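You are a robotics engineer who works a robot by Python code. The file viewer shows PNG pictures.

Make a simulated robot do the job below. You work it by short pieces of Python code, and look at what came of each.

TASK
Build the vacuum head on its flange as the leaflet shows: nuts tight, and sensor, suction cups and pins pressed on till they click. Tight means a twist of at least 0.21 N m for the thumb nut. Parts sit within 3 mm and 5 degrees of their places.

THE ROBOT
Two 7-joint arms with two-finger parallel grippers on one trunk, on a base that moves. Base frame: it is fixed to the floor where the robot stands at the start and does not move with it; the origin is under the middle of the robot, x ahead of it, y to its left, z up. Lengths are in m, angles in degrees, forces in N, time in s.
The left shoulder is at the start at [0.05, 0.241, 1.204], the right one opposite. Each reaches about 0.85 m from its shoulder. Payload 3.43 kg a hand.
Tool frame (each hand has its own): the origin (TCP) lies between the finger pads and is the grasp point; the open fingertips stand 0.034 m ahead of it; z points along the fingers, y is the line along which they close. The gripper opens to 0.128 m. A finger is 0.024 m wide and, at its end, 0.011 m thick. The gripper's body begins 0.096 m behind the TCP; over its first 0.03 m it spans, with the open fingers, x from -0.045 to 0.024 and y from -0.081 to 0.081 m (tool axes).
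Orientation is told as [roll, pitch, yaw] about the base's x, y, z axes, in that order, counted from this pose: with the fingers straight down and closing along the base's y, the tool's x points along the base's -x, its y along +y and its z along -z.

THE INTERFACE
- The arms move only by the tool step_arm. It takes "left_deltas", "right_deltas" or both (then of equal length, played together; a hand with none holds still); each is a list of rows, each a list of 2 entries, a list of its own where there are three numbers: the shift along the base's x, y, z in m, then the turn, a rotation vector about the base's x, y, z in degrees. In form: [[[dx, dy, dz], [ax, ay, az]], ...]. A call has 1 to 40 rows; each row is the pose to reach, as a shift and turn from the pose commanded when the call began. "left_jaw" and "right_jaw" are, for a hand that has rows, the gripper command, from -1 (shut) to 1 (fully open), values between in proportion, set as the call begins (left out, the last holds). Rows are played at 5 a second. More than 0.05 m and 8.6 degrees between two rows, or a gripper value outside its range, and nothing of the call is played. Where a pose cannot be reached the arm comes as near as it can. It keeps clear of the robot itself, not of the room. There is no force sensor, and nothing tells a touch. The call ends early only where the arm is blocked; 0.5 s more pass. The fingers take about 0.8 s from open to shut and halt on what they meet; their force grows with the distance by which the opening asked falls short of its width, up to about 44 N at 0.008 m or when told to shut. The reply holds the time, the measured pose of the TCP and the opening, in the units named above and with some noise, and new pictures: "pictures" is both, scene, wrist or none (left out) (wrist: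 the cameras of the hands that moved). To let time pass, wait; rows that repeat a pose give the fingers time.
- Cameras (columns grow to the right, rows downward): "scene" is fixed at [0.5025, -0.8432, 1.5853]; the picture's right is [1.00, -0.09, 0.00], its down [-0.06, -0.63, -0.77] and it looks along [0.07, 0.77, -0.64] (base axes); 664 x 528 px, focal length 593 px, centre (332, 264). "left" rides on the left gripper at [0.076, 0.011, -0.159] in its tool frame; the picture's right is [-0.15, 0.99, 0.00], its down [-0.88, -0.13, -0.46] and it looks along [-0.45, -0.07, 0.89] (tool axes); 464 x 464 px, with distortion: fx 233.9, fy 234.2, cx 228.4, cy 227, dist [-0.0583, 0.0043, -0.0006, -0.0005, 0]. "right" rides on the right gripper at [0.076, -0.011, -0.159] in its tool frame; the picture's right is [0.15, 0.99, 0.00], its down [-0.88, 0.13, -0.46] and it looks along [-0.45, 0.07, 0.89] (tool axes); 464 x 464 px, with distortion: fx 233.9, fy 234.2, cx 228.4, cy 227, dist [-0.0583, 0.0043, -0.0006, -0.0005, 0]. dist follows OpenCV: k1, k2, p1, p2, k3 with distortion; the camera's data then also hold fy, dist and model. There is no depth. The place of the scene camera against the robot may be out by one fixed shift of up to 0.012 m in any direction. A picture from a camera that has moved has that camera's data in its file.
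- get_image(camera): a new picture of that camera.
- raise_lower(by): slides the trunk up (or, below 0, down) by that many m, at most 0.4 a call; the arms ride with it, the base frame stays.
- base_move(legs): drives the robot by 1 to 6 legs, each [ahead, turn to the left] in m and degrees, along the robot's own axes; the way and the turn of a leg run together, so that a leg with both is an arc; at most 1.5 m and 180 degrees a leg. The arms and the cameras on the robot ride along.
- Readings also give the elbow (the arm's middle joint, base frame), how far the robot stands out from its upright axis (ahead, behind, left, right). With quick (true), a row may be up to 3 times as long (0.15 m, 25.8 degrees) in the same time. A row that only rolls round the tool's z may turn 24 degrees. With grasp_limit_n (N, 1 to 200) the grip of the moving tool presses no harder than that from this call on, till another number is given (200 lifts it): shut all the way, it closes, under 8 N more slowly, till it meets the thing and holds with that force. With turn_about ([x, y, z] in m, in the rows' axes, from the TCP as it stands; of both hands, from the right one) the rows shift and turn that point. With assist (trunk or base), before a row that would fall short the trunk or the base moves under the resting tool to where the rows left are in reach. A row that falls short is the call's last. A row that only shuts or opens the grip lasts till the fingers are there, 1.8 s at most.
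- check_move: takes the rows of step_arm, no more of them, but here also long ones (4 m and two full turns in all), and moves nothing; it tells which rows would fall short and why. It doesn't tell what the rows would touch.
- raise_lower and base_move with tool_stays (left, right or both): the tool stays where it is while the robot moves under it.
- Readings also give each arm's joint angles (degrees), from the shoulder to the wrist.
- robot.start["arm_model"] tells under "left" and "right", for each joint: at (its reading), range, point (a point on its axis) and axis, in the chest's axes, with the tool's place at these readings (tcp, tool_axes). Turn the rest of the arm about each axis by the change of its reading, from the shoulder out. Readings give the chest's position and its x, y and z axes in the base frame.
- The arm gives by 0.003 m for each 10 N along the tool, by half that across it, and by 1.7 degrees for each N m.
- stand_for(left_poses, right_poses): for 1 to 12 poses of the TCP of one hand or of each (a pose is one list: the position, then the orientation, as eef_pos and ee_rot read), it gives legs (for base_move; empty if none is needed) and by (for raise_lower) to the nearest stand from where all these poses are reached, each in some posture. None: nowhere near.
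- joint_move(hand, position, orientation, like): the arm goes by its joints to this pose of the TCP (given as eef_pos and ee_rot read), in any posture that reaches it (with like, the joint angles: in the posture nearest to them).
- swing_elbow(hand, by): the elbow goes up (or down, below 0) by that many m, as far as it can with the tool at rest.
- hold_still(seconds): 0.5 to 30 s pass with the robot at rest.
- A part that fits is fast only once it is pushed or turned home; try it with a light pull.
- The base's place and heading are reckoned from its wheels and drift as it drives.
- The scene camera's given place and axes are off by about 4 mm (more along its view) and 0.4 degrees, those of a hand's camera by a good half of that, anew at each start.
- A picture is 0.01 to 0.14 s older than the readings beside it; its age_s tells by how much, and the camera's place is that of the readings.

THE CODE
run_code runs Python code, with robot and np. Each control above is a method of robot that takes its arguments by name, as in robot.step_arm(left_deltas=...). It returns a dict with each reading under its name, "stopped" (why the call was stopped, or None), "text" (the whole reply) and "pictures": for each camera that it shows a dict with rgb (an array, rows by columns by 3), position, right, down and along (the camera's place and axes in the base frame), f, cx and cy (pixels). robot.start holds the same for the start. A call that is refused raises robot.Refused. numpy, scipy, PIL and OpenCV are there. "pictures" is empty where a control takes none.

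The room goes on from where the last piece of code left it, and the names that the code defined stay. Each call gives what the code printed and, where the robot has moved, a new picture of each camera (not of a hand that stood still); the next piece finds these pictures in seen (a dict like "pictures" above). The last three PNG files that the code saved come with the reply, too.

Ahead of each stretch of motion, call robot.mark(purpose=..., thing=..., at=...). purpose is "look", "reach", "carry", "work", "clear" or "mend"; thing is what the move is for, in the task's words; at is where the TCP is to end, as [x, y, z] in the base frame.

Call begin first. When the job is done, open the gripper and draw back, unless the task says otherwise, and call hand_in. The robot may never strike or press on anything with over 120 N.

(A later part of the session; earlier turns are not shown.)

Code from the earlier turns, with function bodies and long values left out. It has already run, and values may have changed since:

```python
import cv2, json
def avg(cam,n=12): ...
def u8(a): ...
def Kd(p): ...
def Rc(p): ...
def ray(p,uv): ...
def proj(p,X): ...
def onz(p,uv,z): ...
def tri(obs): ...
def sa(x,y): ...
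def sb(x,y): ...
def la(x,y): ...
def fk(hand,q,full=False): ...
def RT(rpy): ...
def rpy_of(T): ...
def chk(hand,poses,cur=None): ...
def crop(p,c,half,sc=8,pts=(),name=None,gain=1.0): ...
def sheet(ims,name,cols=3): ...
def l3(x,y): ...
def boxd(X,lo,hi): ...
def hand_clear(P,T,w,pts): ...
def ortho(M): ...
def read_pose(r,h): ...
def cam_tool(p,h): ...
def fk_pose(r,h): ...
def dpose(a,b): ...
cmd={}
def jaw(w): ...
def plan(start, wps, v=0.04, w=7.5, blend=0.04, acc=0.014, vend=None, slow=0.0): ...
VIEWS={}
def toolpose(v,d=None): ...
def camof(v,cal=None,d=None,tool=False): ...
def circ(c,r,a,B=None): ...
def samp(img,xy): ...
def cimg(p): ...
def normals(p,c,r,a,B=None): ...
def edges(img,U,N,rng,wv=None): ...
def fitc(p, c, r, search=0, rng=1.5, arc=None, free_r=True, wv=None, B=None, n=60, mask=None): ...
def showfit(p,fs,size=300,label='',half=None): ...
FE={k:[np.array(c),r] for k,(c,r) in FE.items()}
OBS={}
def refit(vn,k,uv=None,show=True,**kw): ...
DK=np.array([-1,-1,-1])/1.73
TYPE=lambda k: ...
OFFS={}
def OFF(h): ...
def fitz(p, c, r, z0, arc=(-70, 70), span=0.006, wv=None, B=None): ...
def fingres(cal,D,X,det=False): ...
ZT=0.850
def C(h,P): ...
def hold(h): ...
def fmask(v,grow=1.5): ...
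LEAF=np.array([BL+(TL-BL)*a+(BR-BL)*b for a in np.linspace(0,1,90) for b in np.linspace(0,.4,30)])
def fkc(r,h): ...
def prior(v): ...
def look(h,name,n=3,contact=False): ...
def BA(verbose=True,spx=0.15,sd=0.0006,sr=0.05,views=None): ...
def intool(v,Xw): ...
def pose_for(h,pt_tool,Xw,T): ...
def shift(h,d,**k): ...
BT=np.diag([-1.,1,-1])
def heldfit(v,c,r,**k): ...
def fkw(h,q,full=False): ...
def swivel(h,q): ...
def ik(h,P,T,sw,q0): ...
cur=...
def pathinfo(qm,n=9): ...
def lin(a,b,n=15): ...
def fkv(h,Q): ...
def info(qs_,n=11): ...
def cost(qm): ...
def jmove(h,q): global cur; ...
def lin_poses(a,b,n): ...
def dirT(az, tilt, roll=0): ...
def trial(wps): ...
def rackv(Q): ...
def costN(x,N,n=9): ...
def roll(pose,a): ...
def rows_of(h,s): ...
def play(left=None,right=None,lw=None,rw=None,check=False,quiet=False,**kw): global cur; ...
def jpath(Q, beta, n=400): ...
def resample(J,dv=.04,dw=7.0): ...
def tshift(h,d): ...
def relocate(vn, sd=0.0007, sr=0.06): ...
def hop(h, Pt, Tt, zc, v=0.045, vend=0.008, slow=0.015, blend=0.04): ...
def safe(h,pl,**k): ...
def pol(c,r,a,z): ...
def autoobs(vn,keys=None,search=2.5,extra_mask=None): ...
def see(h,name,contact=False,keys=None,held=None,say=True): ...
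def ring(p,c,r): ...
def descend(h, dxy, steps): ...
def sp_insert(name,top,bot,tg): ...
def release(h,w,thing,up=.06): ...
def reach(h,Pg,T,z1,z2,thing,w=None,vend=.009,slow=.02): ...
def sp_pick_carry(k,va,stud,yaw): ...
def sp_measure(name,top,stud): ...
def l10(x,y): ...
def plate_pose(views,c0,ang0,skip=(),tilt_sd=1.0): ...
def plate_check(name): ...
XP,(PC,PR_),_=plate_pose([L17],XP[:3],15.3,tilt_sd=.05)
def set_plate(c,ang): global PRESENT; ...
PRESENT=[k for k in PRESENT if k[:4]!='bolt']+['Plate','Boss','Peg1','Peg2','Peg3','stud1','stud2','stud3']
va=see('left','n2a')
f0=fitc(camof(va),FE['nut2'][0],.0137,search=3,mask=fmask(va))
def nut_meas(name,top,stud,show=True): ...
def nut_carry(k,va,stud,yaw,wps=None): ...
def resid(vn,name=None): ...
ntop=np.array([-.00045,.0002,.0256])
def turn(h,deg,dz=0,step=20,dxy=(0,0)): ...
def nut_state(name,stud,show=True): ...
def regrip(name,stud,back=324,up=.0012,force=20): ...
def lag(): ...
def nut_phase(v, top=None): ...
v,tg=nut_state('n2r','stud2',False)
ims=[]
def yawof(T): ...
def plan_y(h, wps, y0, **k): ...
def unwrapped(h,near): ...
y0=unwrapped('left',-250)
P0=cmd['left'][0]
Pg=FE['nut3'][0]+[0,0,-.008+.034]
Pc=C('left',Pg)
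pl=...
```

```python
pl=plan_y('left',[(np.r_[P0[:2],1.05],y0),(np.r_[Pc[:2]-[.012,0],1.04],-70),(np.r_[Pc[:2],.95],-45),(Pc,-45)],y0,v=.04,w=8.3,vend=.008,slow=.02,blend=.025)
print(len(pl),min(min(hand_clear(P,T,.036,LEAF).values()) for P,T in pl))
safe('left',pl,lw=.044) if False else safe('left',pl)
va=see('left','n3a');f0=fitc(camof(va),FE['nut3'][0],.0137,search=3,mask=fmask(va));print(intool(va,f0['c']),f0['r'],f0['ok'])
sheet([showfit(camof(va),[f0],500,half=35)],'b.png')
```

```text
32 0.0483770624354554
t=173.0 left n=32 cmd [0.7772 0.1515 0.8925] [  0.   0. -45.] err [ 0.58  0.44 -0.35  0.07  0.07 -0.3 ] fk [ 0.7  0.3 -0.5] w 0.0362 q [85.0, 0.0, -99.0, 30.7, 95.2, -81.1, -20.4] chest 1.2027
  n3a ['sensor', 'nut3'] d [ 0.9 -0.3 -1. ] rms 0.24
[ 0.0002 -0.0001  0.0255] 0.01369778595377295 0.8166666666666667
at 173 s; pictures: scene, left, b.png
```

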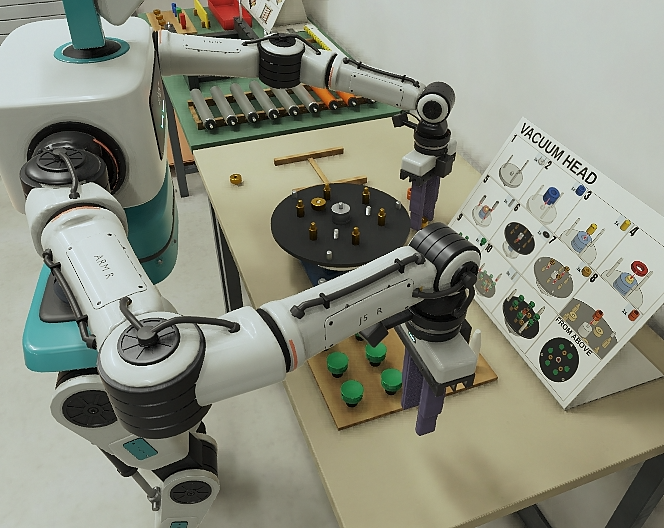

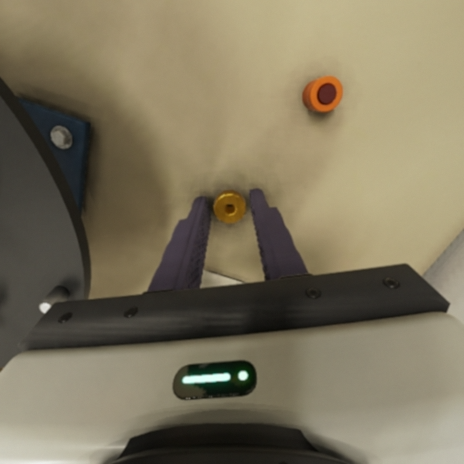

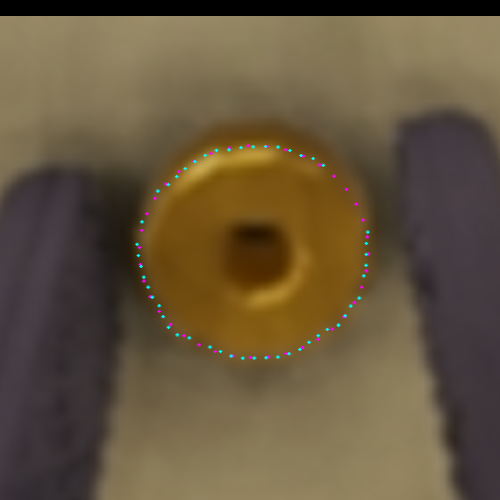

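```python
def nut_carry(k,va,stud,y0,yaw,first):
    f0=fitc(camof(va),FE[k][0],.0137,search=3,mask=fmask(va));top=intool(va,f0['c']);assert np.hypot(*top[:2])<.004 and f0['ok']>.6
    play(left=hold('left'),lw=0,grasp_limit_n=20);cur['contact']=1;assert .024<cur['left_gripper_width']<.03
    PRESENT.remove(k);top=top*[1,0,1];T=RT([0,0,yaw]);Ph=pose_for('left',top+[0,0,.016],FE[stud][0]+[0,0,.006],T)[0]
    robot.mark(purpose="carry",thing="thumb nut",at=list(Ph-[0,0,.019]))
    pl=plan_y('left',first+[(np.r_[Ph[:2],1.05],yaw),(Ph,yaw)],y0,v=.04,w=8.3,vend=.01,slow=.005,blend=.03)
    print(len(pl),min(min(hand_clear(P,T,.03,LEAF).values()) for P,T in pl))
    safe('left',pl)
    return top,nut_meas(k+'c',top,stud)
P0=cmd['left'][0]
ntop,(v,f1,f2,tg)=nut_carry('nut3',va,'stud1',-45,103,[(np.r_[P0[:2]-[.003,0],.96],-45),(np.r_[P0[:2]-[.02,.005],1.05],0)])
sheet(resid('nut3c'),'b.png',6)
```

```text
t=174.0 left n=1 cmd [0.7772 0.1515 0.8925] [  0.   0. -45.] err [ 0.58  0.64 -0.25  0.    0.   -0.3 ] fk [ 0.5 -0.2 -0.5] w 0.0274 q [85.0, 0.0, -99.0, 30.8, 95.2, -81.1, -20.4] chest 1.2027
24 0.05047172576813668
t=179.2 left n=24 cmd [0.6477 0.0628 1.0141] [  0.   0. 103.] err [ 0.78 -0.05 -1.07 -0.31  0.03 -0.  ] fk [ 0.3 -1.2 -1.7] w 0.0274 q [104.9, 10.6, -102.7, 79.7, 106.4, -83.0, 163.6] chest 1.2033
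  nut3c ['Plate', 'Peg1', 'Peg3', 'stud2', 'stud3'] d [ 1.  -0.3 -0.5] rms 0.7
  hole [-0.0005  0.0006  0.0255] 4.83 0.85 rim [-0.0003  0.0002  0.0255] target [-0.0003 -0.0001  0.0475]
{'Plate': [-0.23, -0.14], 'Peg1': [0.16, 1.24], 'Peg3': [-1.7, -0.47], 'stud2': [0.33, -0.06], 'stud3': [0.16, 0.33]}
at 179 s; pictures: scene, left, a.png, b.png
```

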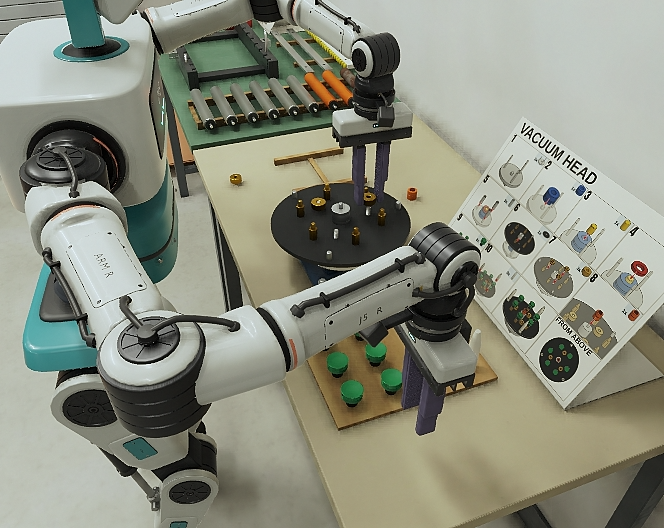

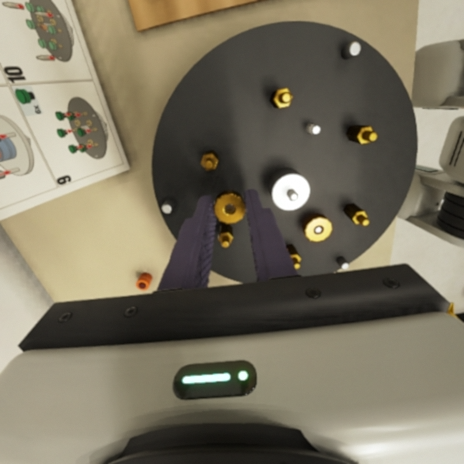

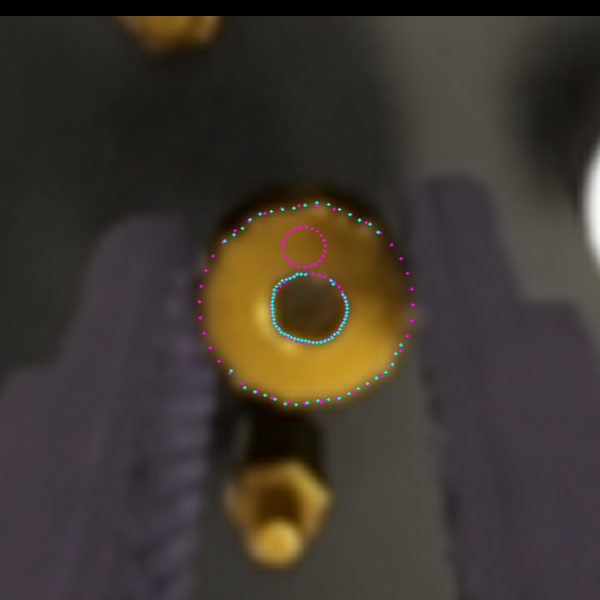

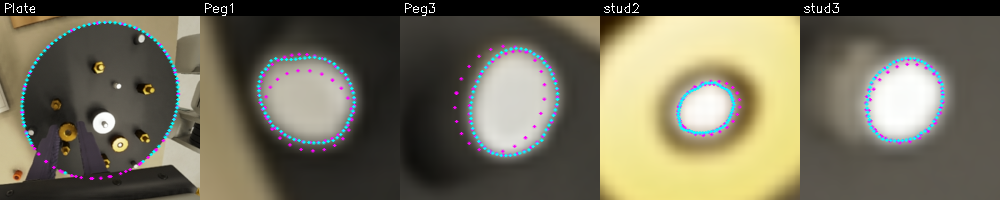

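```python
for k in ('Plate','Peg1','Peg3'): del OBS['nut3c',k]
relocate('nut3c');XP,(PC,PR_),_=plate_pose([v],PC,15.0,tilt_sd=.05);PC[2]=.9496;set_plate(PC,np.degrees(XP[5]));tg=intool(v,FE['stud1'][0]);print(tg)
def nut_on(name,stud,held,tg):
    tot=tg[2]-held[2]-.0038+.0008;st=np.array([.002,.003,.003,.004,.004,.002,.001]);st*=tot/st.sum()
    play(left=descend('left',tg[:2]-held[:2],st));cur['contact']=1
    return nut_state(name,stud)
ntop=np.array([-.0003,.0002,.0255])
v,tg=nut_on('n3d','stud1',ntop,tg)
assert .0025<tg[2]-ntop[2]<.0052
robot.mark(purpose="work",thing="thumb nut (screw it down)",at=list(cmd['left'][0]-[0,0,.004]))
safe('left',turn('left',-330,-.0013,step=23));cur['contact']=1
v,tg=nut_state('n3e','stud1');print(nut_phase(v))
```

```text
plate [0.5949 0.048  0.949 ] tilt [-0.01  0.  ] ang 14.62
   {'nut3cplate': [0.01, 0.1], 'nut3cboss': [0.13, 0.19], 'nut3cpeg2': [-0.07, -0.09], 'nut3cpeg3': [0.0, -0.15]}
[-0.0001 -0.0005  0.0468]
t=180.8 left n=7 cmd [0.6484 0.0629 0.9958] [  0.   0. 103.] err [ 0.86  0.04  0.29 -0.41  0.01 -0.1 ] fk [ 0.  -1.1 -0.8] w 0.0274 q [103.2, 10.6, -103.5, 79.9, 105.1, -81.5, 163.7] chest 1.2033
  n3d: above seat by hand 4.9, by scene 4.8 (ok 0.70), stud-rim parallax 1.49 px lag -0.02 d [ 0.4 -0.5  0.2] stud in tool [-0.5 -0.1 29.9] rim [-0.1  0.4 25.5]
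t=184.4 left n=16 cmd [0.6484 0.0629 0.9945] [  0.   0. 133.] err [ 1.36  0.64  1.29 -0.07  0.07 -0.  ] fk [-0.1  1.5 -0.1] w 0.0274 q [94.7, 11.6, -91.4, 80.0, 94.7, -90.3, -164.7] chest 1.2022
  n3e: above seat by hand 3.8, by scene 2.2 (ok 0.38), stud-rim parallax 1.11 px lag -0.12 d [ 0.5 -0.3  0.4] stud in tool [-0.3 -0.  28.8] rim [-0.4  0.8 25.5]
(np.float64(29.0), np.float64(0.13))
at 184 s; pictures: scene, left, a.png
```

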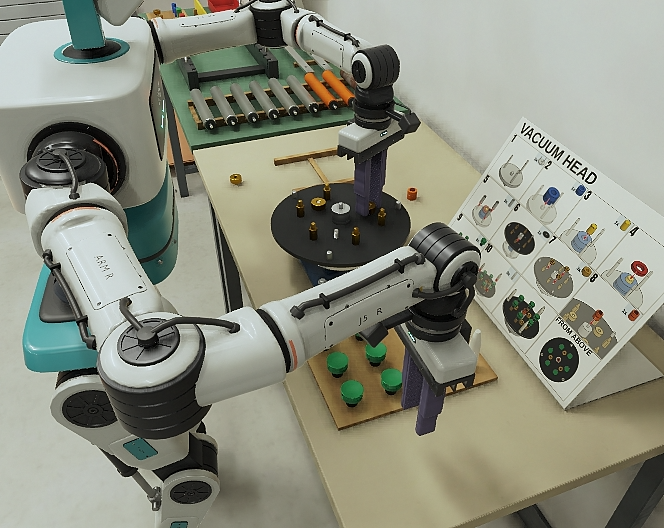

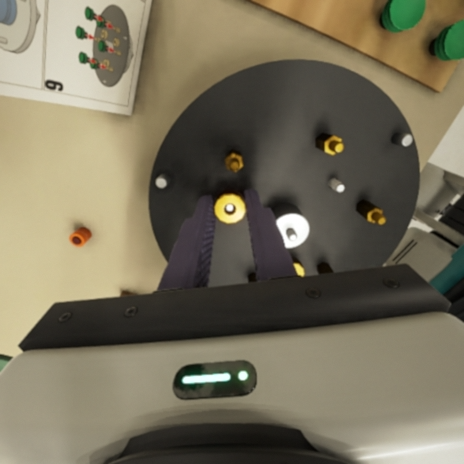

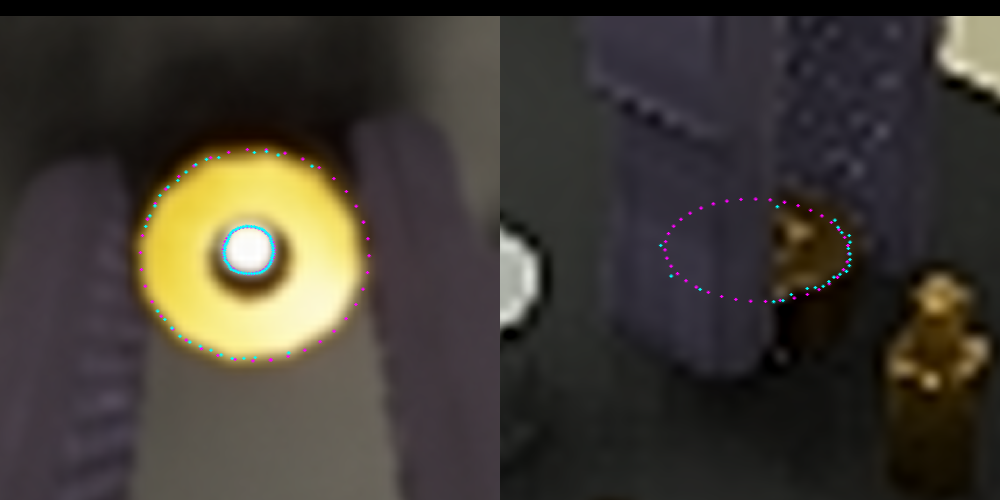

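```python
def screw_rest(pre,stud):
    for i in (2,3):
        v,tg=regrip(f'{pre}r{i}',stud,back=330,up=.0005 if i==2 else .0002)
        assert np.hypot(*tg[:2])<.0025
        play(left=turn('left',-330,-.0012,step=23),quiet=True);cur['contact']=1;assert not cur['stopped']
        v,tg=nut_state(f'{pre}s{i}',stud,False);print('   phase',nut_phase(v),cur['left_gripper_width'])
    v,tg=regrip(f'{pre}r4',stud,back=330,up=.0002,force=200);print('   phase',nut_phase(v))
    play(left=turn('left',-315,-.001,step=23),quiet=True);cur['contact']=1
    v,tg=nut_state(f'{pre}s4',stud,False);print('   phase',nut_phase(v),cur['left_gripper_width'])
    play(left=turn('left',-15,0,step=8),quiet=True);cur['contact']=1
    v,tg=nut_state(f'{pre}s5',stud);print('   phase',nut_phase(v),cur['left_gripper_width'],cur['left_joint angles'])
screw_rest('n3','stud1')
```

```text
n3r2: above seat by hand 2.9, by scene 4.2 (ok 0.92), stud-rim parallax 1.14 px lag 0.06 d [-0.  -0.5 -1. ] stud in tool [-0.1 -0.5 27.9] rim [-0.1 -0.1 25.5]
t=190.1 left n=1 cmd [0.6484 0.0629 0.995 ] [  0.   0. 103.] err [ 0.76  0.24 -1.51  0.29  0.07  0.1 ] fk [ 0.3  1.1 -0.8] w 0.0272 q [102.8, 10.4, -103.2, 79.7, 104.5, -82.1, 164.1] chest 1.2039
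  n3s2: above seat by hand 2.0, by scene 1.9 (ok 0.43), stud-rim parallax 0.69 px lag -0.19 d [ 0.3 -0.2 -0.8] stud in tool [ 0.1 -0.1 27. ] rim [-0.3  0.5 25.5]
   phase (np.float64(26.4), np.float64(0.15)) 0.0272
  n3r3: above seat by hand 2.3, by scene 2.7 (ok 0.83), stud-rim parallax 0.58 px lag 0.33 d [ 0.3 -0.9 -0.6] stud in tool [-0.6 -0.2 27.3] rim [-0.4  0.4 25.5]
t=199.3 left n=1 cmd [0.6484 0.0629 0.994 ] [  0.   0. 103.] err [ 0.76 -0.36 -1.31  0.1   0.02 -0.1 ] fk [-0.1 -0.3 -1.1] w 0.0266 q [102.2, 10.4, -102.7, 79.8, 103.7, -82.2, 164.1] chest 1.2047
  n3s3: above seat by hand 1.2, by scene -0.0 (ok 0.23), stud-rim parallax 0.53 px lag -0.24 d [ 0.9 -0.8 -0.5] stud in tool [-0.9 -0.  26.2] rim [-1.2 -0.3 25.5]
   phase (np.float64(21.1), np.float64(0.13)) 0.0262
  n3r4: above seat by hand 0.5, by scene 1.9 (ok 0.78), stud-rim parallax 0.24 px lag 0.15 d [ 1.1 -0.4 -1.4] stud in tool [-0.4  0.7 25.5] rim [-0.4  1.  25.5]
t=208.4 left n=1 cmd [0.6484 0.0629 0.993 ] [  0.   0. 103.] err [ 1.16 -0.96 -1.51 -0.14  0.17  0.1 ] fk [ 0.  -0.7 -2.3] w 0.0259 q [102.1, 10.5, -102.7, 79.9, 103.8, -82.1, 164.2] chest 1.2032
   phase (np.float64(23.2), np.float64(0.2))
  n3s4: above seat by hand 0.1, by scene -1.8 (ok 0.33), stud-rim parallax 0.04 px lag 0.82 d [ 0.5 -0.6 -0.8] stud in tool [-0.5 -0.2 25.1] rim [-0.5 -0.5 25.5]
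   phase (np.float64(19.7), np.float64(0.21)) 0.0267
  n3s5: above seat by hand -0.2, by scene -2.8 (ok 0.33), stud-rim parallax 0.17 px lag 0.07 d [ 0.9 -1.  -1.2] stud in tool [-1.  -0.1 24.8] rim [-1.  -0.3 25.5]
   phase (np.float64(19.5), np.float64(0.13)) 0.0268 [92.9, 11.4, -90.3, 79.9, 92.7, -90.9, -164.4]
at 212 s; pictures: scene, left, a.png
```

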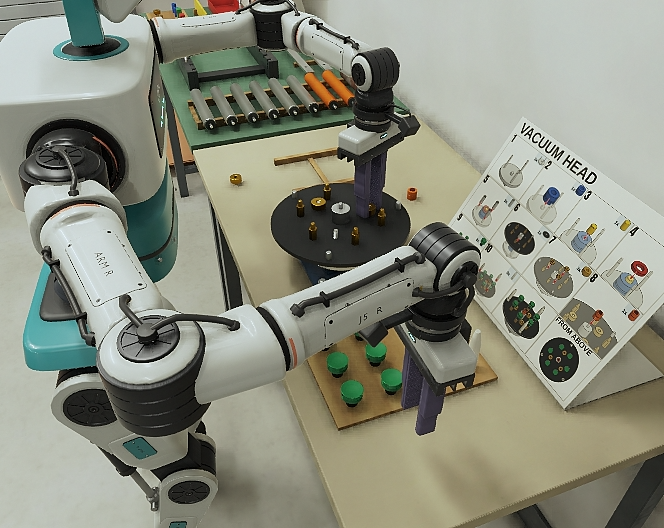

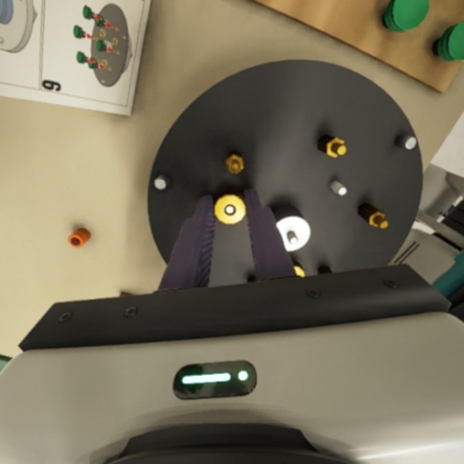

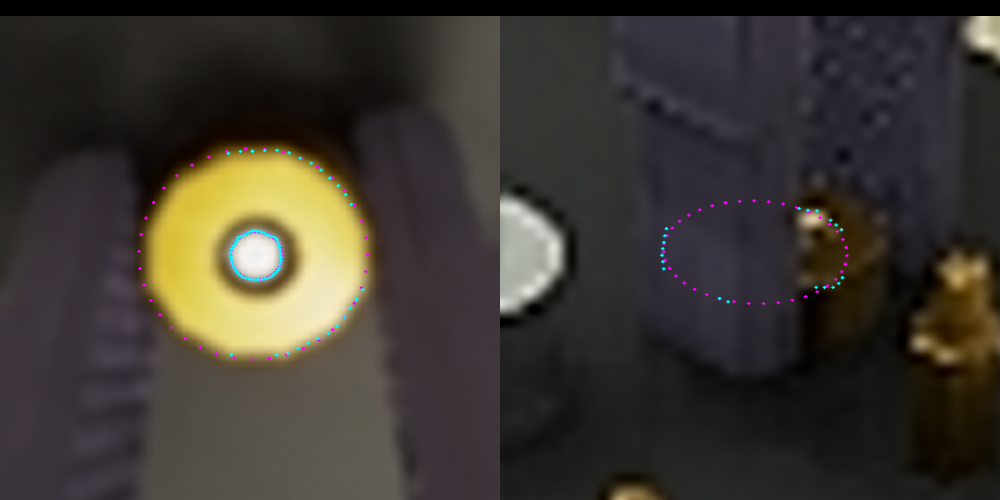

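```python
OFFS['left']=np.array([.0007,-.0003,-.0007])
y0=unwrapped('left',-227);P0=cmd['left'][0];Pg=FE['nut1'][0]+[0,0,-.008+.034];Pc=C('left',Pg);away=np.array([.86,.51,0])
for yg in (-70,-45,-20,0):
    pl=plan_y('left',[(np.r_[P0[:2],1.05],y0),(np.r_[(Pc+away*.05)[:2],1.02],yg-15),(Pc+away*.012+[0,0,.045],yg),(Pc+[0,0,.018],yg),(Pc,yg)],y0,v=.04,w=8.3,vend=.008,slow=.02,blend=.025)
    t=play(left=pl,check=True);print(yg,len(pl),t[:160])
    if t.startswith('every'): break
assert t.startswith('every')
release('left',.037,'thumb nut')
robot.mark(purpose="reach",thing="third thumb nut",at=list(Pg))
play(left=pl)
va=see('left','n1a');f0=fitc(camof(va),FE['nut1'][0],.0137,search=3,mask=fmask(va));print(intool(va,f0['c']),f0['r'],f0['ok'])
sheet([showfit(camof(va),[f0],500,half=35)],'b.png')
```

```text
-70 27 every row is in reach
t=218.9 left n=27 cmd [0.381  0.3598 0.8927] [  0.   0. -70.] err [ 0.03  0.23 -1.55  0.    0.    0.1 ] fk [ 0.1 -2.3 -0.8] w 0.0366 q [83.5, 92.8, -103.7, 142.7, 73.9, -77.6, -24.3] chest 1.2026
  n1a [] d [ 0.2 -0.4 -1.1] rms 0
[-0.001  -0.0002  0.0256] 0.013714811597212558 0.6666666666666666
at 219 s; pictures: scene, left, b.png
```

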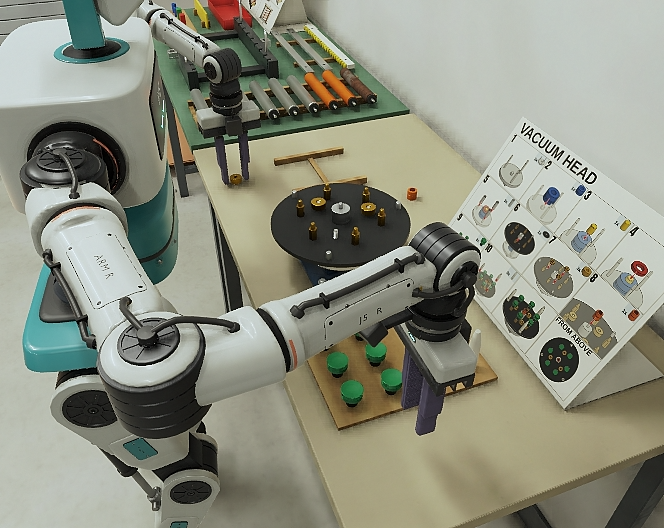

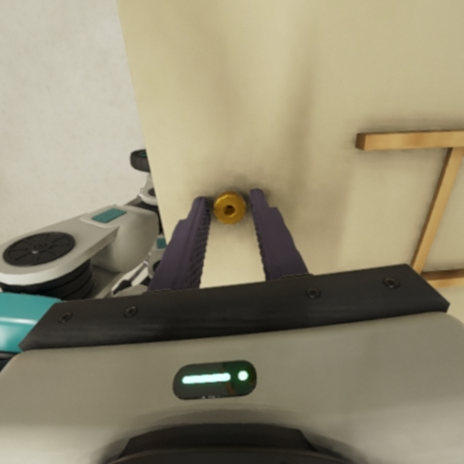

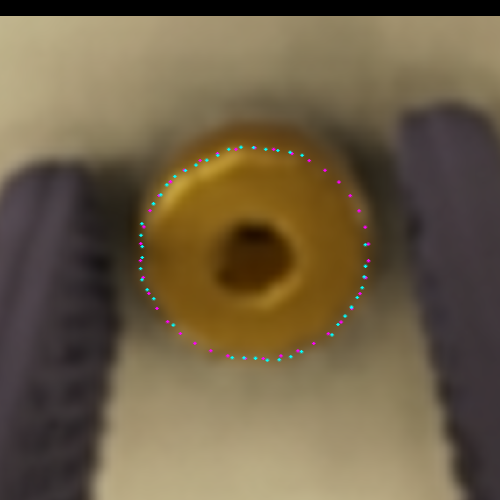

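```python
P0=cmd['left'][0]
ntop,(v,f1,f2,tg)=nut_carry('nut1',va,'stud3',-70,85,[(P0+[0,0,.016],-70),(P0+away*.016+[0,0,.045],-68),(np.r_[P0[:2]+[.075,-.04],1.045],-25)])
sheet(resid('nut1c'),'b.png',7)
```

```text
t=220.1 left n=1 cmd [0.381  0.3598 0.8927] [  0.   0. -70.] err [ 0.13  0.23 -1.55  0.    0.    0.1 ] fk [ 0.4 -2.1 -0.8] w 0.0263 q [83.5, 92.8, -103.7, 142.7, 73.8, -77.6, -24.3] chest 1.2026
24 0.22338909406927712
t=225.3 left n=24 cmd [ 0.5809 -0.0057  1.0144] [ 0.  0. 85.] err [ 0.9  -1.29 -1.94 -0.08  0.21 -0.1 ] fk [ 0.7 -1.5 -0.4] w 0.0263 q [105.8, 3.9, -100.1, 88.0, 106.5, -81.8, 160.4] chest 1.2056
  nut1c ['cupD', 'Plate', 'Peg3'] d [ 1.2 -0.9 -1.5] rms 0.2
  hole [-0.0013  0.0004  0.0256] 4.74 0.77 rim [-0.0014  0.0001  0.0256] target [-0.0017  0.0004  0.0468]
{'cupD': [-0.18, 0.03], 'Plate': [0.43, -0.06], 'Peg3': [-0.11, 0.04]}
at 225 s; pictures: scene, left, a.png, b.png
```

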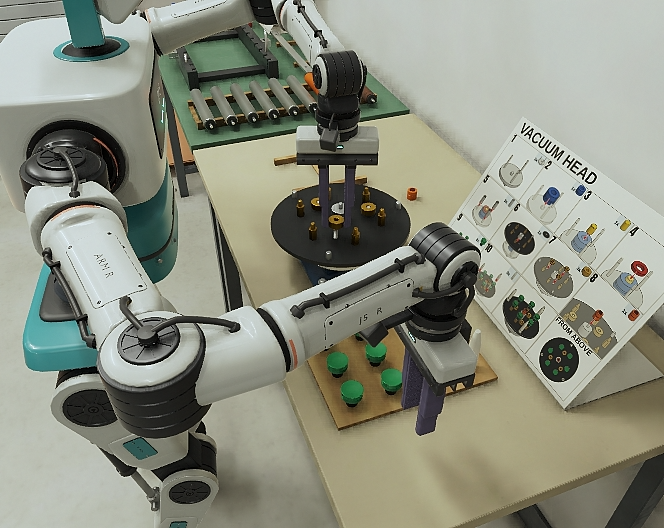

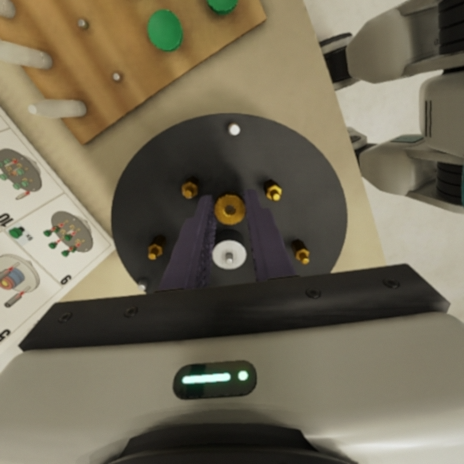

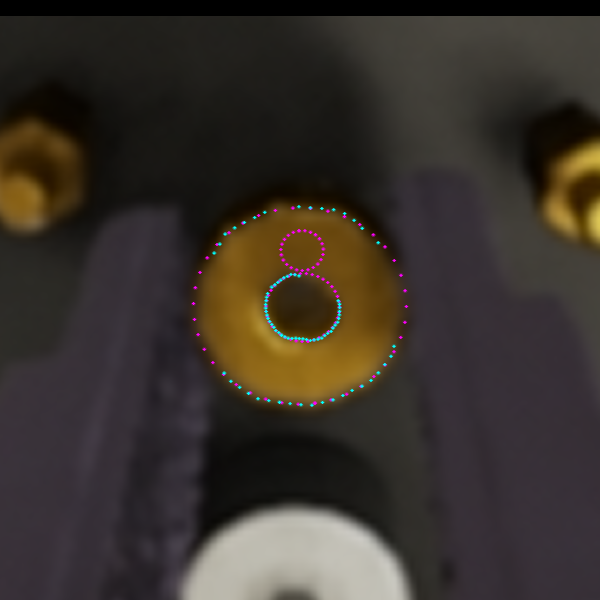

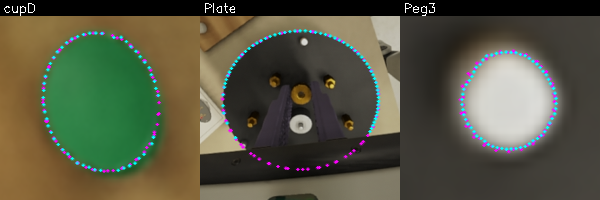

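```python
ntop=np.array([-.0014,.0002,.0256])
v,tg=nut_on('n1d','stud3',ntop,tg)
assert .0025<tg[2]-ntop[2]<.0052
robot.mark(purpose="work",thing="thumb nut (screw it down)",at=list(cmd['left'][0]-[0,0,.004]))
P0,T0=cmd['left'];piv=np.r_[ntop[:2],0]
pl=[(P+T0@piv-T@piv,T) for P,T in turn('left',-330,-.0013,step=23)]
safe('left',pl);cur['contact']=1
v,tg=nut_state('n1e','stud3');print(nut_phase(v))
```

```text
t=226.8 left n=7 cmd [ 0.5807 -0.0054  0.9962] [ 0.  0. 85.] err [ 1.96 -0.37  0.36 -0.18  0.22 -0.1 ] fk [ 0.4 -1.4  0.5] w 0.0263 q [104.2, 3.8, -101.3, 88.5, 104.9, -80.3, 161.0] chest 1.2056
  n1d: above seat by hand 5.7, by scene 5.2 (ok 0.97), stud-rim parallax 1.69 px lag -0.07 d [ 0.8 -1.1  0.7] stud in tool [-1.6 -0.2 30.7] rim [-1.3 -0.  25.6]
t=230.4 left n=16 cmd [ 0.5814 -0.0052  0.9949] [  0.   0. 115.] err [ 0.57 -0.1  -0.54 -0.08  0.18 -0.1 ] fk [ 0.4 -1.6  0.4] w 0.0263 q [93.4, 4.8, -89.3, 88.5, 93.5, -91.0, -167.3] chest 1.2059
  n1e: above seat by hand 4.3, by scene 3.7 (ok 0.62), stud-rim parallax 1.21 px lag 0.00 d [ 0.7 -1.1  0.6] stud in tool [-1.4 -0.2 29.3] rim [-1.4  0.8 25.6]
(np.float64(27.3), np.float64(0.12))
at 230 s; pictures: scene, left, a.png
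```

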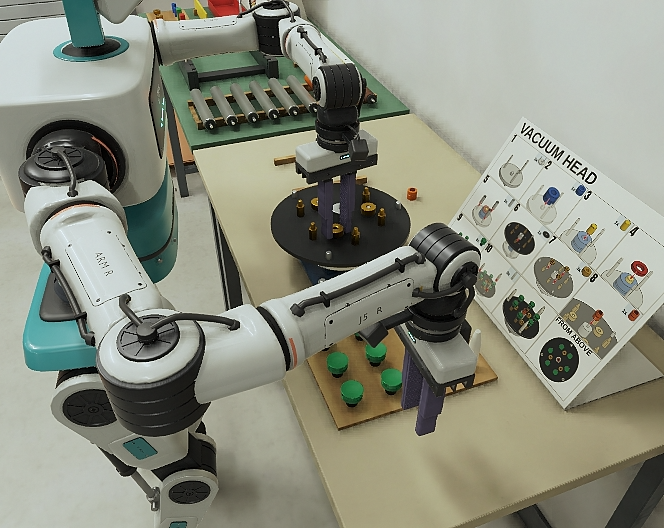

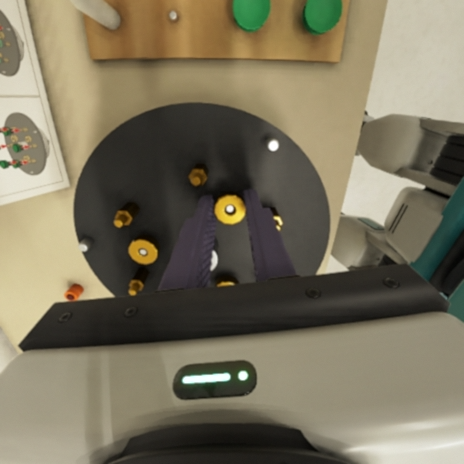

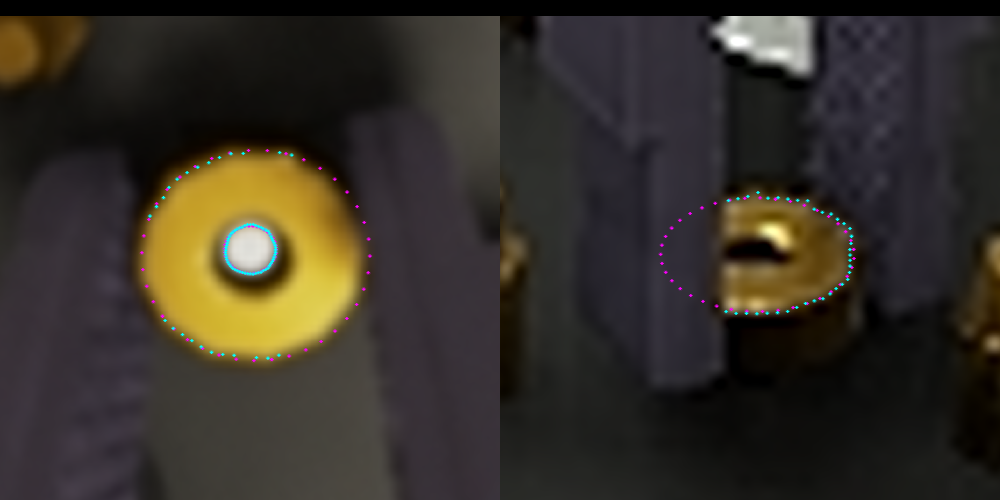

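```python
RECENTRE=[tshift('left',[-.0014,0,0])]
def regrip(name,stud,back=324,up=.0012,force=20):
    play(left=hold('left'),lw=.0335,quiet=True)
    d=RECENTRE.pop() if RECENTRE else np.zeros(3)
    play(left=[(P+d*min(1,(i+1)/3),T) for i,(P,T) in enumerate(turn('left',back,up,step=23))],quiet=True)
    v,tg=nut_state(name,stud,False)
    play(left=hold('left'),lw=0,grasp_limit_n=force,quiet=True);cur['contact']=1
    return v,tg
ntop=np.array([0,.0002,.0256])
screw_rest('n1','stud3')
```

```text
n1r2: above seat by hand 3.9, by scene 4.0 (ok 0.97), stud-rim parallax 1.22 px lag 0.26 d [ 0.9 -0.6 -0.3] stud in tool [ 0.7  0.  28.9] rim [ 0.9  0.6 25.6]
  n1s2: above seat by hand 2.6, by scene 3.1 (ok 0.60), stud-rim parallax 0.45 px lag -0.09 d [ 0.3 -0.5 -0.4] stud in tool [ 0.8 -0.2 27.7] rim [ 1.   0.4 25.6]
   phase (np.float64(1.6), np.float64(0.2)) 0.0258
  n1r3: above seat by hand 2.4, by scene 2.9 (ok 1.00), stud-rim parallax 0.72 px lag 0.30 d [ 0.8 -1.5 -0.8] stud in tool [-0.4 -0.  27.5] rim [-0.2  0.3 25.6]
  n1s3: above seat by hand 1.9, by scene 1.6 (ok 0.60), stud-rim parallax 0.27 px lag 0.04 d [ 0.7 -1.4 -0.1] stud in tool [-0.1 -0.3 27. ] rim [-0.2  0.8 25.6]
   phase (np.float64(9.4), np.float64(0.16)) 0.0261
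  n1r4: above seat by hand 0.7, by scene 1.8 (ok 1.00), stud-rim parallax 0.24 px lag 0.10 d [ 1.4 -1.  -1.5] stud in tool [ 0.2  0.4 25.8] rim [ 0.6  0.6 25.6]
   phase (np.float64(8.9), np.float64(0.18))
  n1s4: above seat by hand 1.1, by scene 0.3 (ok 0.43), stud-rim parallax -0.44 px lag 0.82 d [ 0.6 -0.7 -0.2] stud in tool [ 0.5  0.  26.1] rim [ 0.7  0.3 25.6]
   phase (np.float64(2.1), np.float64(0.24)) 0.026
  n1s5: above seat by hand 1.3, by scene 0.8 (ok 0.65), stud-rim parallax -0.06 px lag 0.85 d [ 0.6 -0.7  0.1] stud in tool [ 0.5 -0.1 26.3] rim [ 0.5  0.9 25.6]
   phase (np.float64(24.6), np.float64(0.18)) 0.0264 [93.1, 5.0, -89.3, 88.6, 93.4, -91.1, -166.5]
at 259 s; pictures: scene, left, a.png
```

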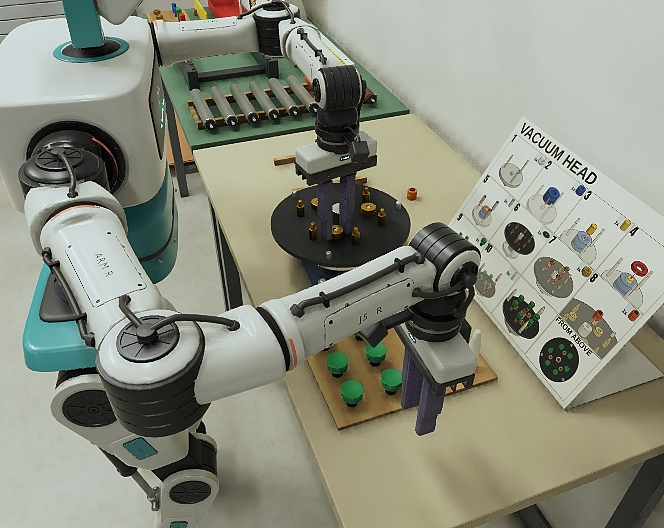

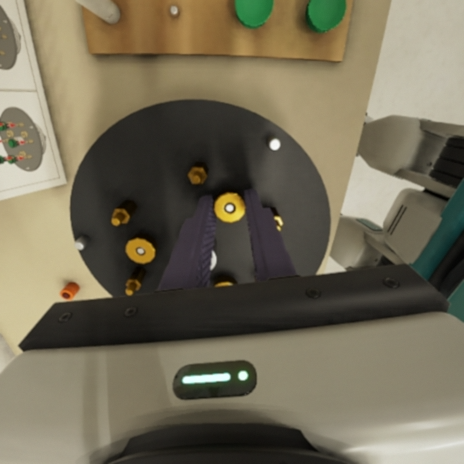

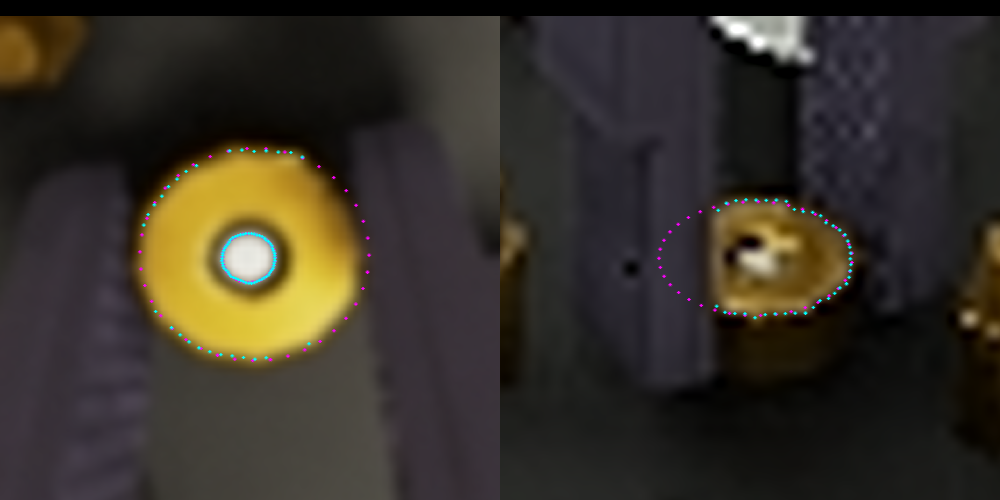

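```python
release('left',.036,'thumb nut')
y0=unwrapped('left',-245);P0=cmd['left'][0];Pg=FE['sensor'][0]+[0,0,-.014+.034];Pc=C('left',Pg)
pl=plan_y('left',[(np.r_[P0[:2],1.055],y0),(np.r_[Pc[:2]-[.01,.005],1.035],-140),(np.r_[Pc[:2],.95],-135),(Pc,-135)],y0,v=.04,w=8.3,vend=.008,slow=.02,blend=.03)
print(len(pl),min(min(hand_clear(P,T,.036,LEAF).values()) for P,T in pl))
robot.mark(purpose="reach",thing="sensor",at=list(Pg))
safe('left',pl)
va=see('left','sna');f0=fitc(camof(va),FE['sensor'][0],.011,search=3,mask=fmask(va));fl=fitc(camof(va),f0['c'],.0066,search=1,wv=-DK);print(intool(va,f0['c']),f0['r'],f0['ok'],intool(va,fl['c']),fl['r'])
S14,_=avg('scene',8);S14['hand']='scene';S14['name']='S14';VIEWS['S14']=S14
sheet([showfit(camof(va),[f0,fl],600,half=35),crop(S14,(340,220),75,4)],'b.png')
```

```text
23 0.09168136105663324
t=264.8 left n=23 cmd [0.779  0.261  0.8917] [   0.    0. -135.] err [ 0.78  0.93 -0.75 -0.14 -0.14 -0.2 ] fk [ 2.4  1.7 -0.3] w 0.0356 q [83.3, 13.3, -93.4, 35.8, 90.2, -81.6, -118.3] chest 1.2068
  sna [] d [ 1.1  0.6 -0.5] rms 0
[-0.0018  0.0002  0.0202] 0.010839090781222723 0.7333333333333333 [-0.0014  0.0001  0.0202] 0.006769110275592661
at 265 s; pictures: scene, left, b.png
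```

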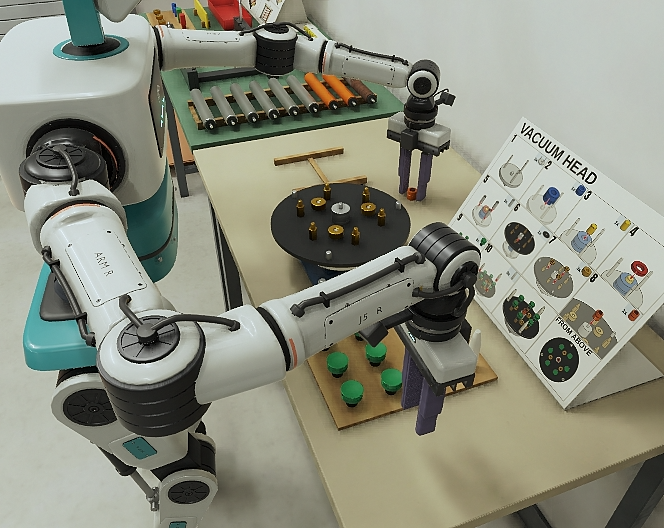

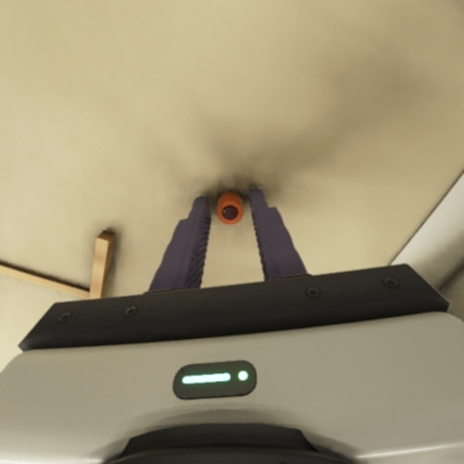

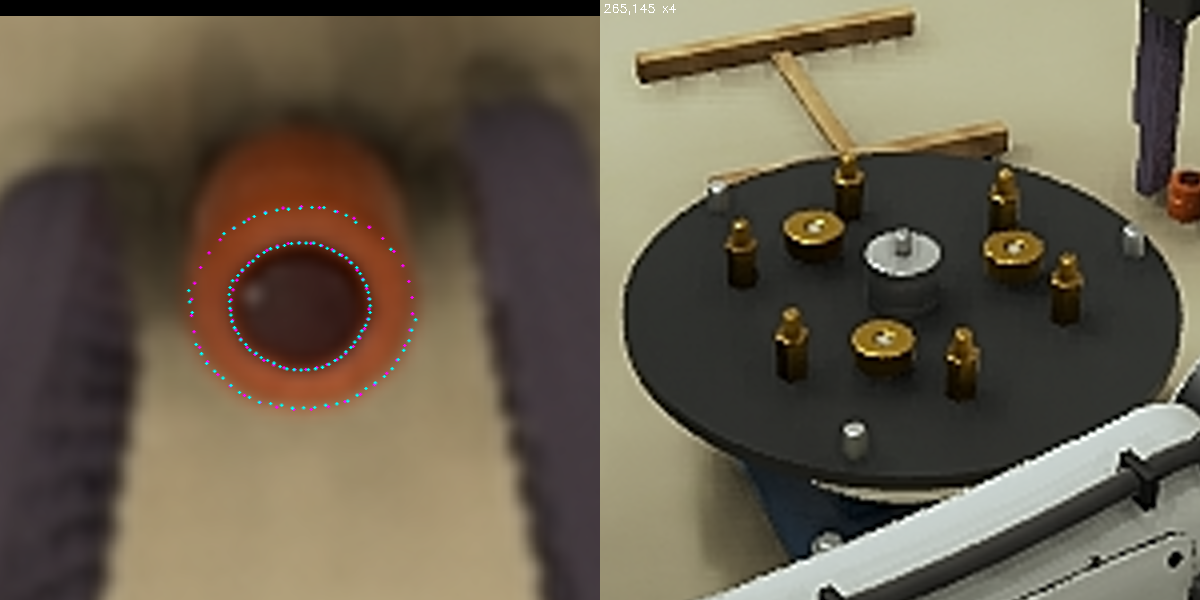

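```python
ob=[(camof(VIEWS[n]),OBS[n,'sensor']['uv']) for n in ('L2','L3','L4','n3a')]+[(camof(va),f0['uv'])]
Xs,e_=tri(ob);print(Xs,e_)
fb=fitc(camof(va),np.r_[Xs[:2],.85],.011,arc=(-60,60),free_r=False);print('bottom',intool(va,fb['c']),'top',intool(va,onz(camof(va),f0['uv'],Xs[2])))
XP,(PC,PR_),_=plate_pose([VIEWS['n1s5'],S14],PC,14.6,tilt_sd=.05);print(PC)
stop=intool(va,onz(camof(va),f0['uv'],Xs[2]));HS=Xs[2]-ZT;print(stop,HS)
PC[2]=.9496;set_plate(PC,np.degrees(XP[5]))
play(left=hold('left'),lw=0,grasp_limit_n=35);cur['contact']=1;assert .019<cur['left_gripper_width']<.024
PRESENT.remove('sensor');stop[1]=0.0002;sbot=stop+[0,0,HS];T=cmd['left'][1];P0=cmd['left'][0]
Ph=pose_for('left',sbot,FE['Hub1'][0]+[0,0,.007],T)[0]
robot.mark(purpose="carry",thing="sensor",at=list(Ph-[0,0,.017]))
safe('left',plan(cmd['left'],[(np.r_[P0[:2]-[.01,.01],1.05],T),(np.r_[Ph[:2],1.06],T),(Ph,T)],v=.04,vend=.01,slow=.005,blend=.05))
v=see('left','snc',held=[(stop,.0115),(sbot,.0115)],contact=True);pt=camof(v,tool=True)
fl=heldfit(v,stop,.0068,search=1.5,wv=-DK);fb=heldfit(v,sbot,.011,arc=(-60,60),free_r=False);tg=intool(v,FE['Hub1'][0]);print('lens',fl['c'],fl['r'],'bot',fb['c'],'target',tg)
fB=fitc(camof(v),*FE['Boss'],arc=(-80,80),wv=DK,free_r=False,mask=fmask(v));print('boss in tool',intool(v,fB['c']))
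S15,_=avg('scene',5);S15['hand']='scene';ps=camof(S15);P,T=toolpose(v)
sheet([showfit(pt,[fl,fb,fB,ring(pt,tg,.003)],600,half=35),crop(S15,proj(ps,FE['Hub1'][0]),20,15,[(ring(ps,P+T@fb['c'],.011)['U'],(255,0,255)),(ring(ps,FE['Hub1'][0],.003)['U'],(255,0,0))])],'a.png');sheet(resid('snc'),'b.png',7)
```

```text
[0.7794 0.2606 0.8717] [array([-0.1,  0.1]), array([-0.1, -0. ]), array([-0.2,  0.8]), array([-0.1, -0.2]), array([-0.2, -0.3])]
bottom [-0.0016  0.0002  0.0412] top [-0.0015  0.0002  0.0195]
plate [0.5952 0.0481 0.9496] tilt [ 0.02 -0.02] ang 14.36
   {'n1s5plate': [0.08, 0.09], 'n1s5peg2': [-0.01, -0.17], 'n1s5peg3': [-0.64, -0.2], 'S14plate': [0.03, 0.3], 'S14boss': [-0.05, -0.23], 'S14peg1': [-0.3, 0.01], 'S14peg2': [0.0, 0.04]}
[0.5952 0.0481 0.9496]
[-0.0015  0.0002  0.0195] 0.021655903854963854
t=265.9 left n=1 cmd [0.779  0.261  0.8917] [   0.    0. -135.] err [ 0.78  1.03 -0.95 -0.14 -0.14 -0.2 ] fk [ 2.4  1.7 -0.3] w 0.0207 q [83.3, 13.3, -93.4, 35.8, 90.2, -81.6, -118.3] chest 1.2068
t=269.3 left n=15 cmd [0.5954 0.0496 1.0345] [   0.    0. -135.] err [-0.44  1.11 -0.79  0.    0.14 -0.1 ] fk [-0.5 -0.3  0.4] w 0.0211 q [99.1, 13.5, -89.1, 91.6, 99.1, -92.8, -62.6] chest 1.2046
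  snc ['cupD', 'Plate', 'Peg1', 'Peg2', 'stud1', 'stud2'] d [0.  0.3 0.3] rms 0.3
lens [-0.0014  0.      0.0195] 0.006631984595296897 bot [-0.0016 -0.0001  0.0412] target [-0.0014  0.0012  0.0492]
boss in tool [-0.0018  0.0011  0.0589]
{'cupD': [-0.01, -0.12], 'Plate': [-0.09, -0.46], 'Peg1': [0.08, 0.02], 'Peg2': [-0.27, 0.04], 'stud1': [-0.02, -0.02], 'stud2': [0.42, 0.8]}
at 269 s; pictures: scene, left, a.png, b.png
```

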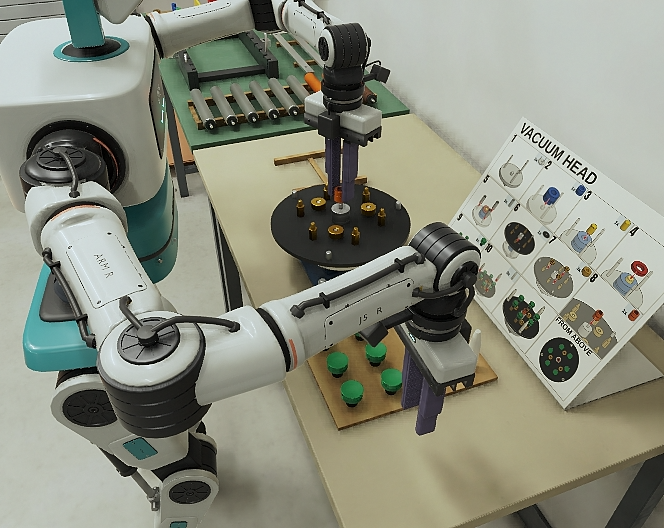

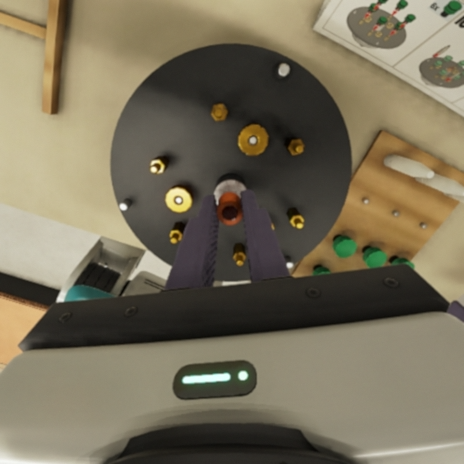

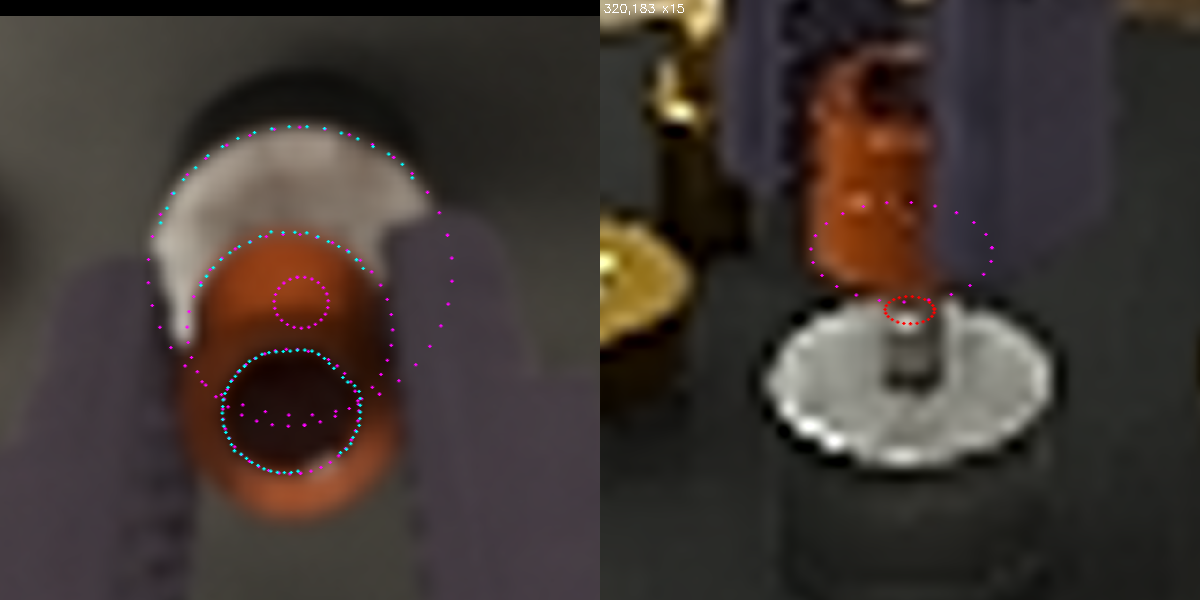

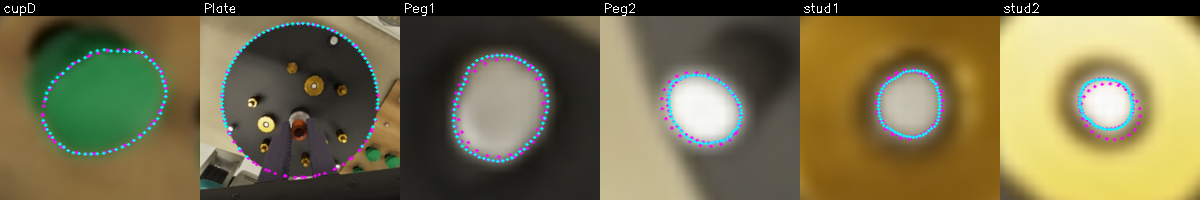

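```python
def state(h,name,held,seat_z,part_bot,say=True):
    v=see(h,name,held=held,contact=True,say=False);P,T=toolpose(v);b=P+T@part_bot
    print('  %s: bottom %.1f mm above seat, xy'%(name,1000*(b[2]-seat_z)),b[:2],'d',np.round(v['d'][:3]*1000,1),'rms %.2f'%v.get('rms',0),'w',v['w']);return v,b
play(left=descend('left',[-.0001,.0012],[.002,.003,.003,.003,.003,.0022,.0015]));cur['contact']=1
HELD=[(stop,.0115),(sbot,.0115)];ZB=FE['Boss'][0][2]
v,b=state('left','snd',HELD,ZB,sbot);print(heldfit(v,stop,.0068,search=1.5,wv=-DK)['c'])
robot.mark(purpose="work",thing="sensor (press till it clicks)",at=list(cmd['left'][0]))
if b[2]-ZB<.0045:
    play(left=descend('left',[0,0],[.002,.002,.002]));cur['contact']=1
    v,b=state('left','sne',HELD,ZB,sbot);print(heldfit(v,stop,.0068,search=1.5,wv=-DK)['c'])
S16,_=avg('scene',5);S16['hand']='scene';ps=camof(S16)
sheet([crop(v,(230,205),35,8.5),crop(S16,proj(ps,FE['Hub1'][0]),20,15,[(ring(ps,FE['Boss'][0],.011)['U'],(255,0,255))])],'a.png')
```

```text
t=270.8 left n=7 cmd [0.5962 0.0487 1.0168] [   0.    0. -135.] err [ 0.48 -0.67  1.31 -0.07  0.07 -0.1 ] fk [ 0.3 -0.2  1.2] w 0.0211 q [97.4, 13.4, -90.1, 91.8, 97.3, -91.4, -62.5] chest 1.2047
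  snd: bottom 0.9 mm above seat, xy [0.5954 0.0478] d [0.2 0.3 1.2] rms 0.30 w 0.0211
[-0.0014  0.      0.0195]
t=271.6 left n=3 cmd [0.5962 0.0487 1.0108] [   0.    0. -135.] err [-0.02  0.03  5.61 -0.07  0.07 -0.1 ] fk [0.2 0.1 4.7] w 0.0211 q [97.1, 13.4, -90.1, 91.8, 97.1, -91.3, -62.5] chest 1.2038
  sne: bottom -0.3 mm above seat, xy [0.5952 0.0478] d [-0.1  0.3  6. ] rms 0.33 w 0.0211
[-0.0014  0.      0.0195]
at 272 s; pictures: scene, left, a.png
```

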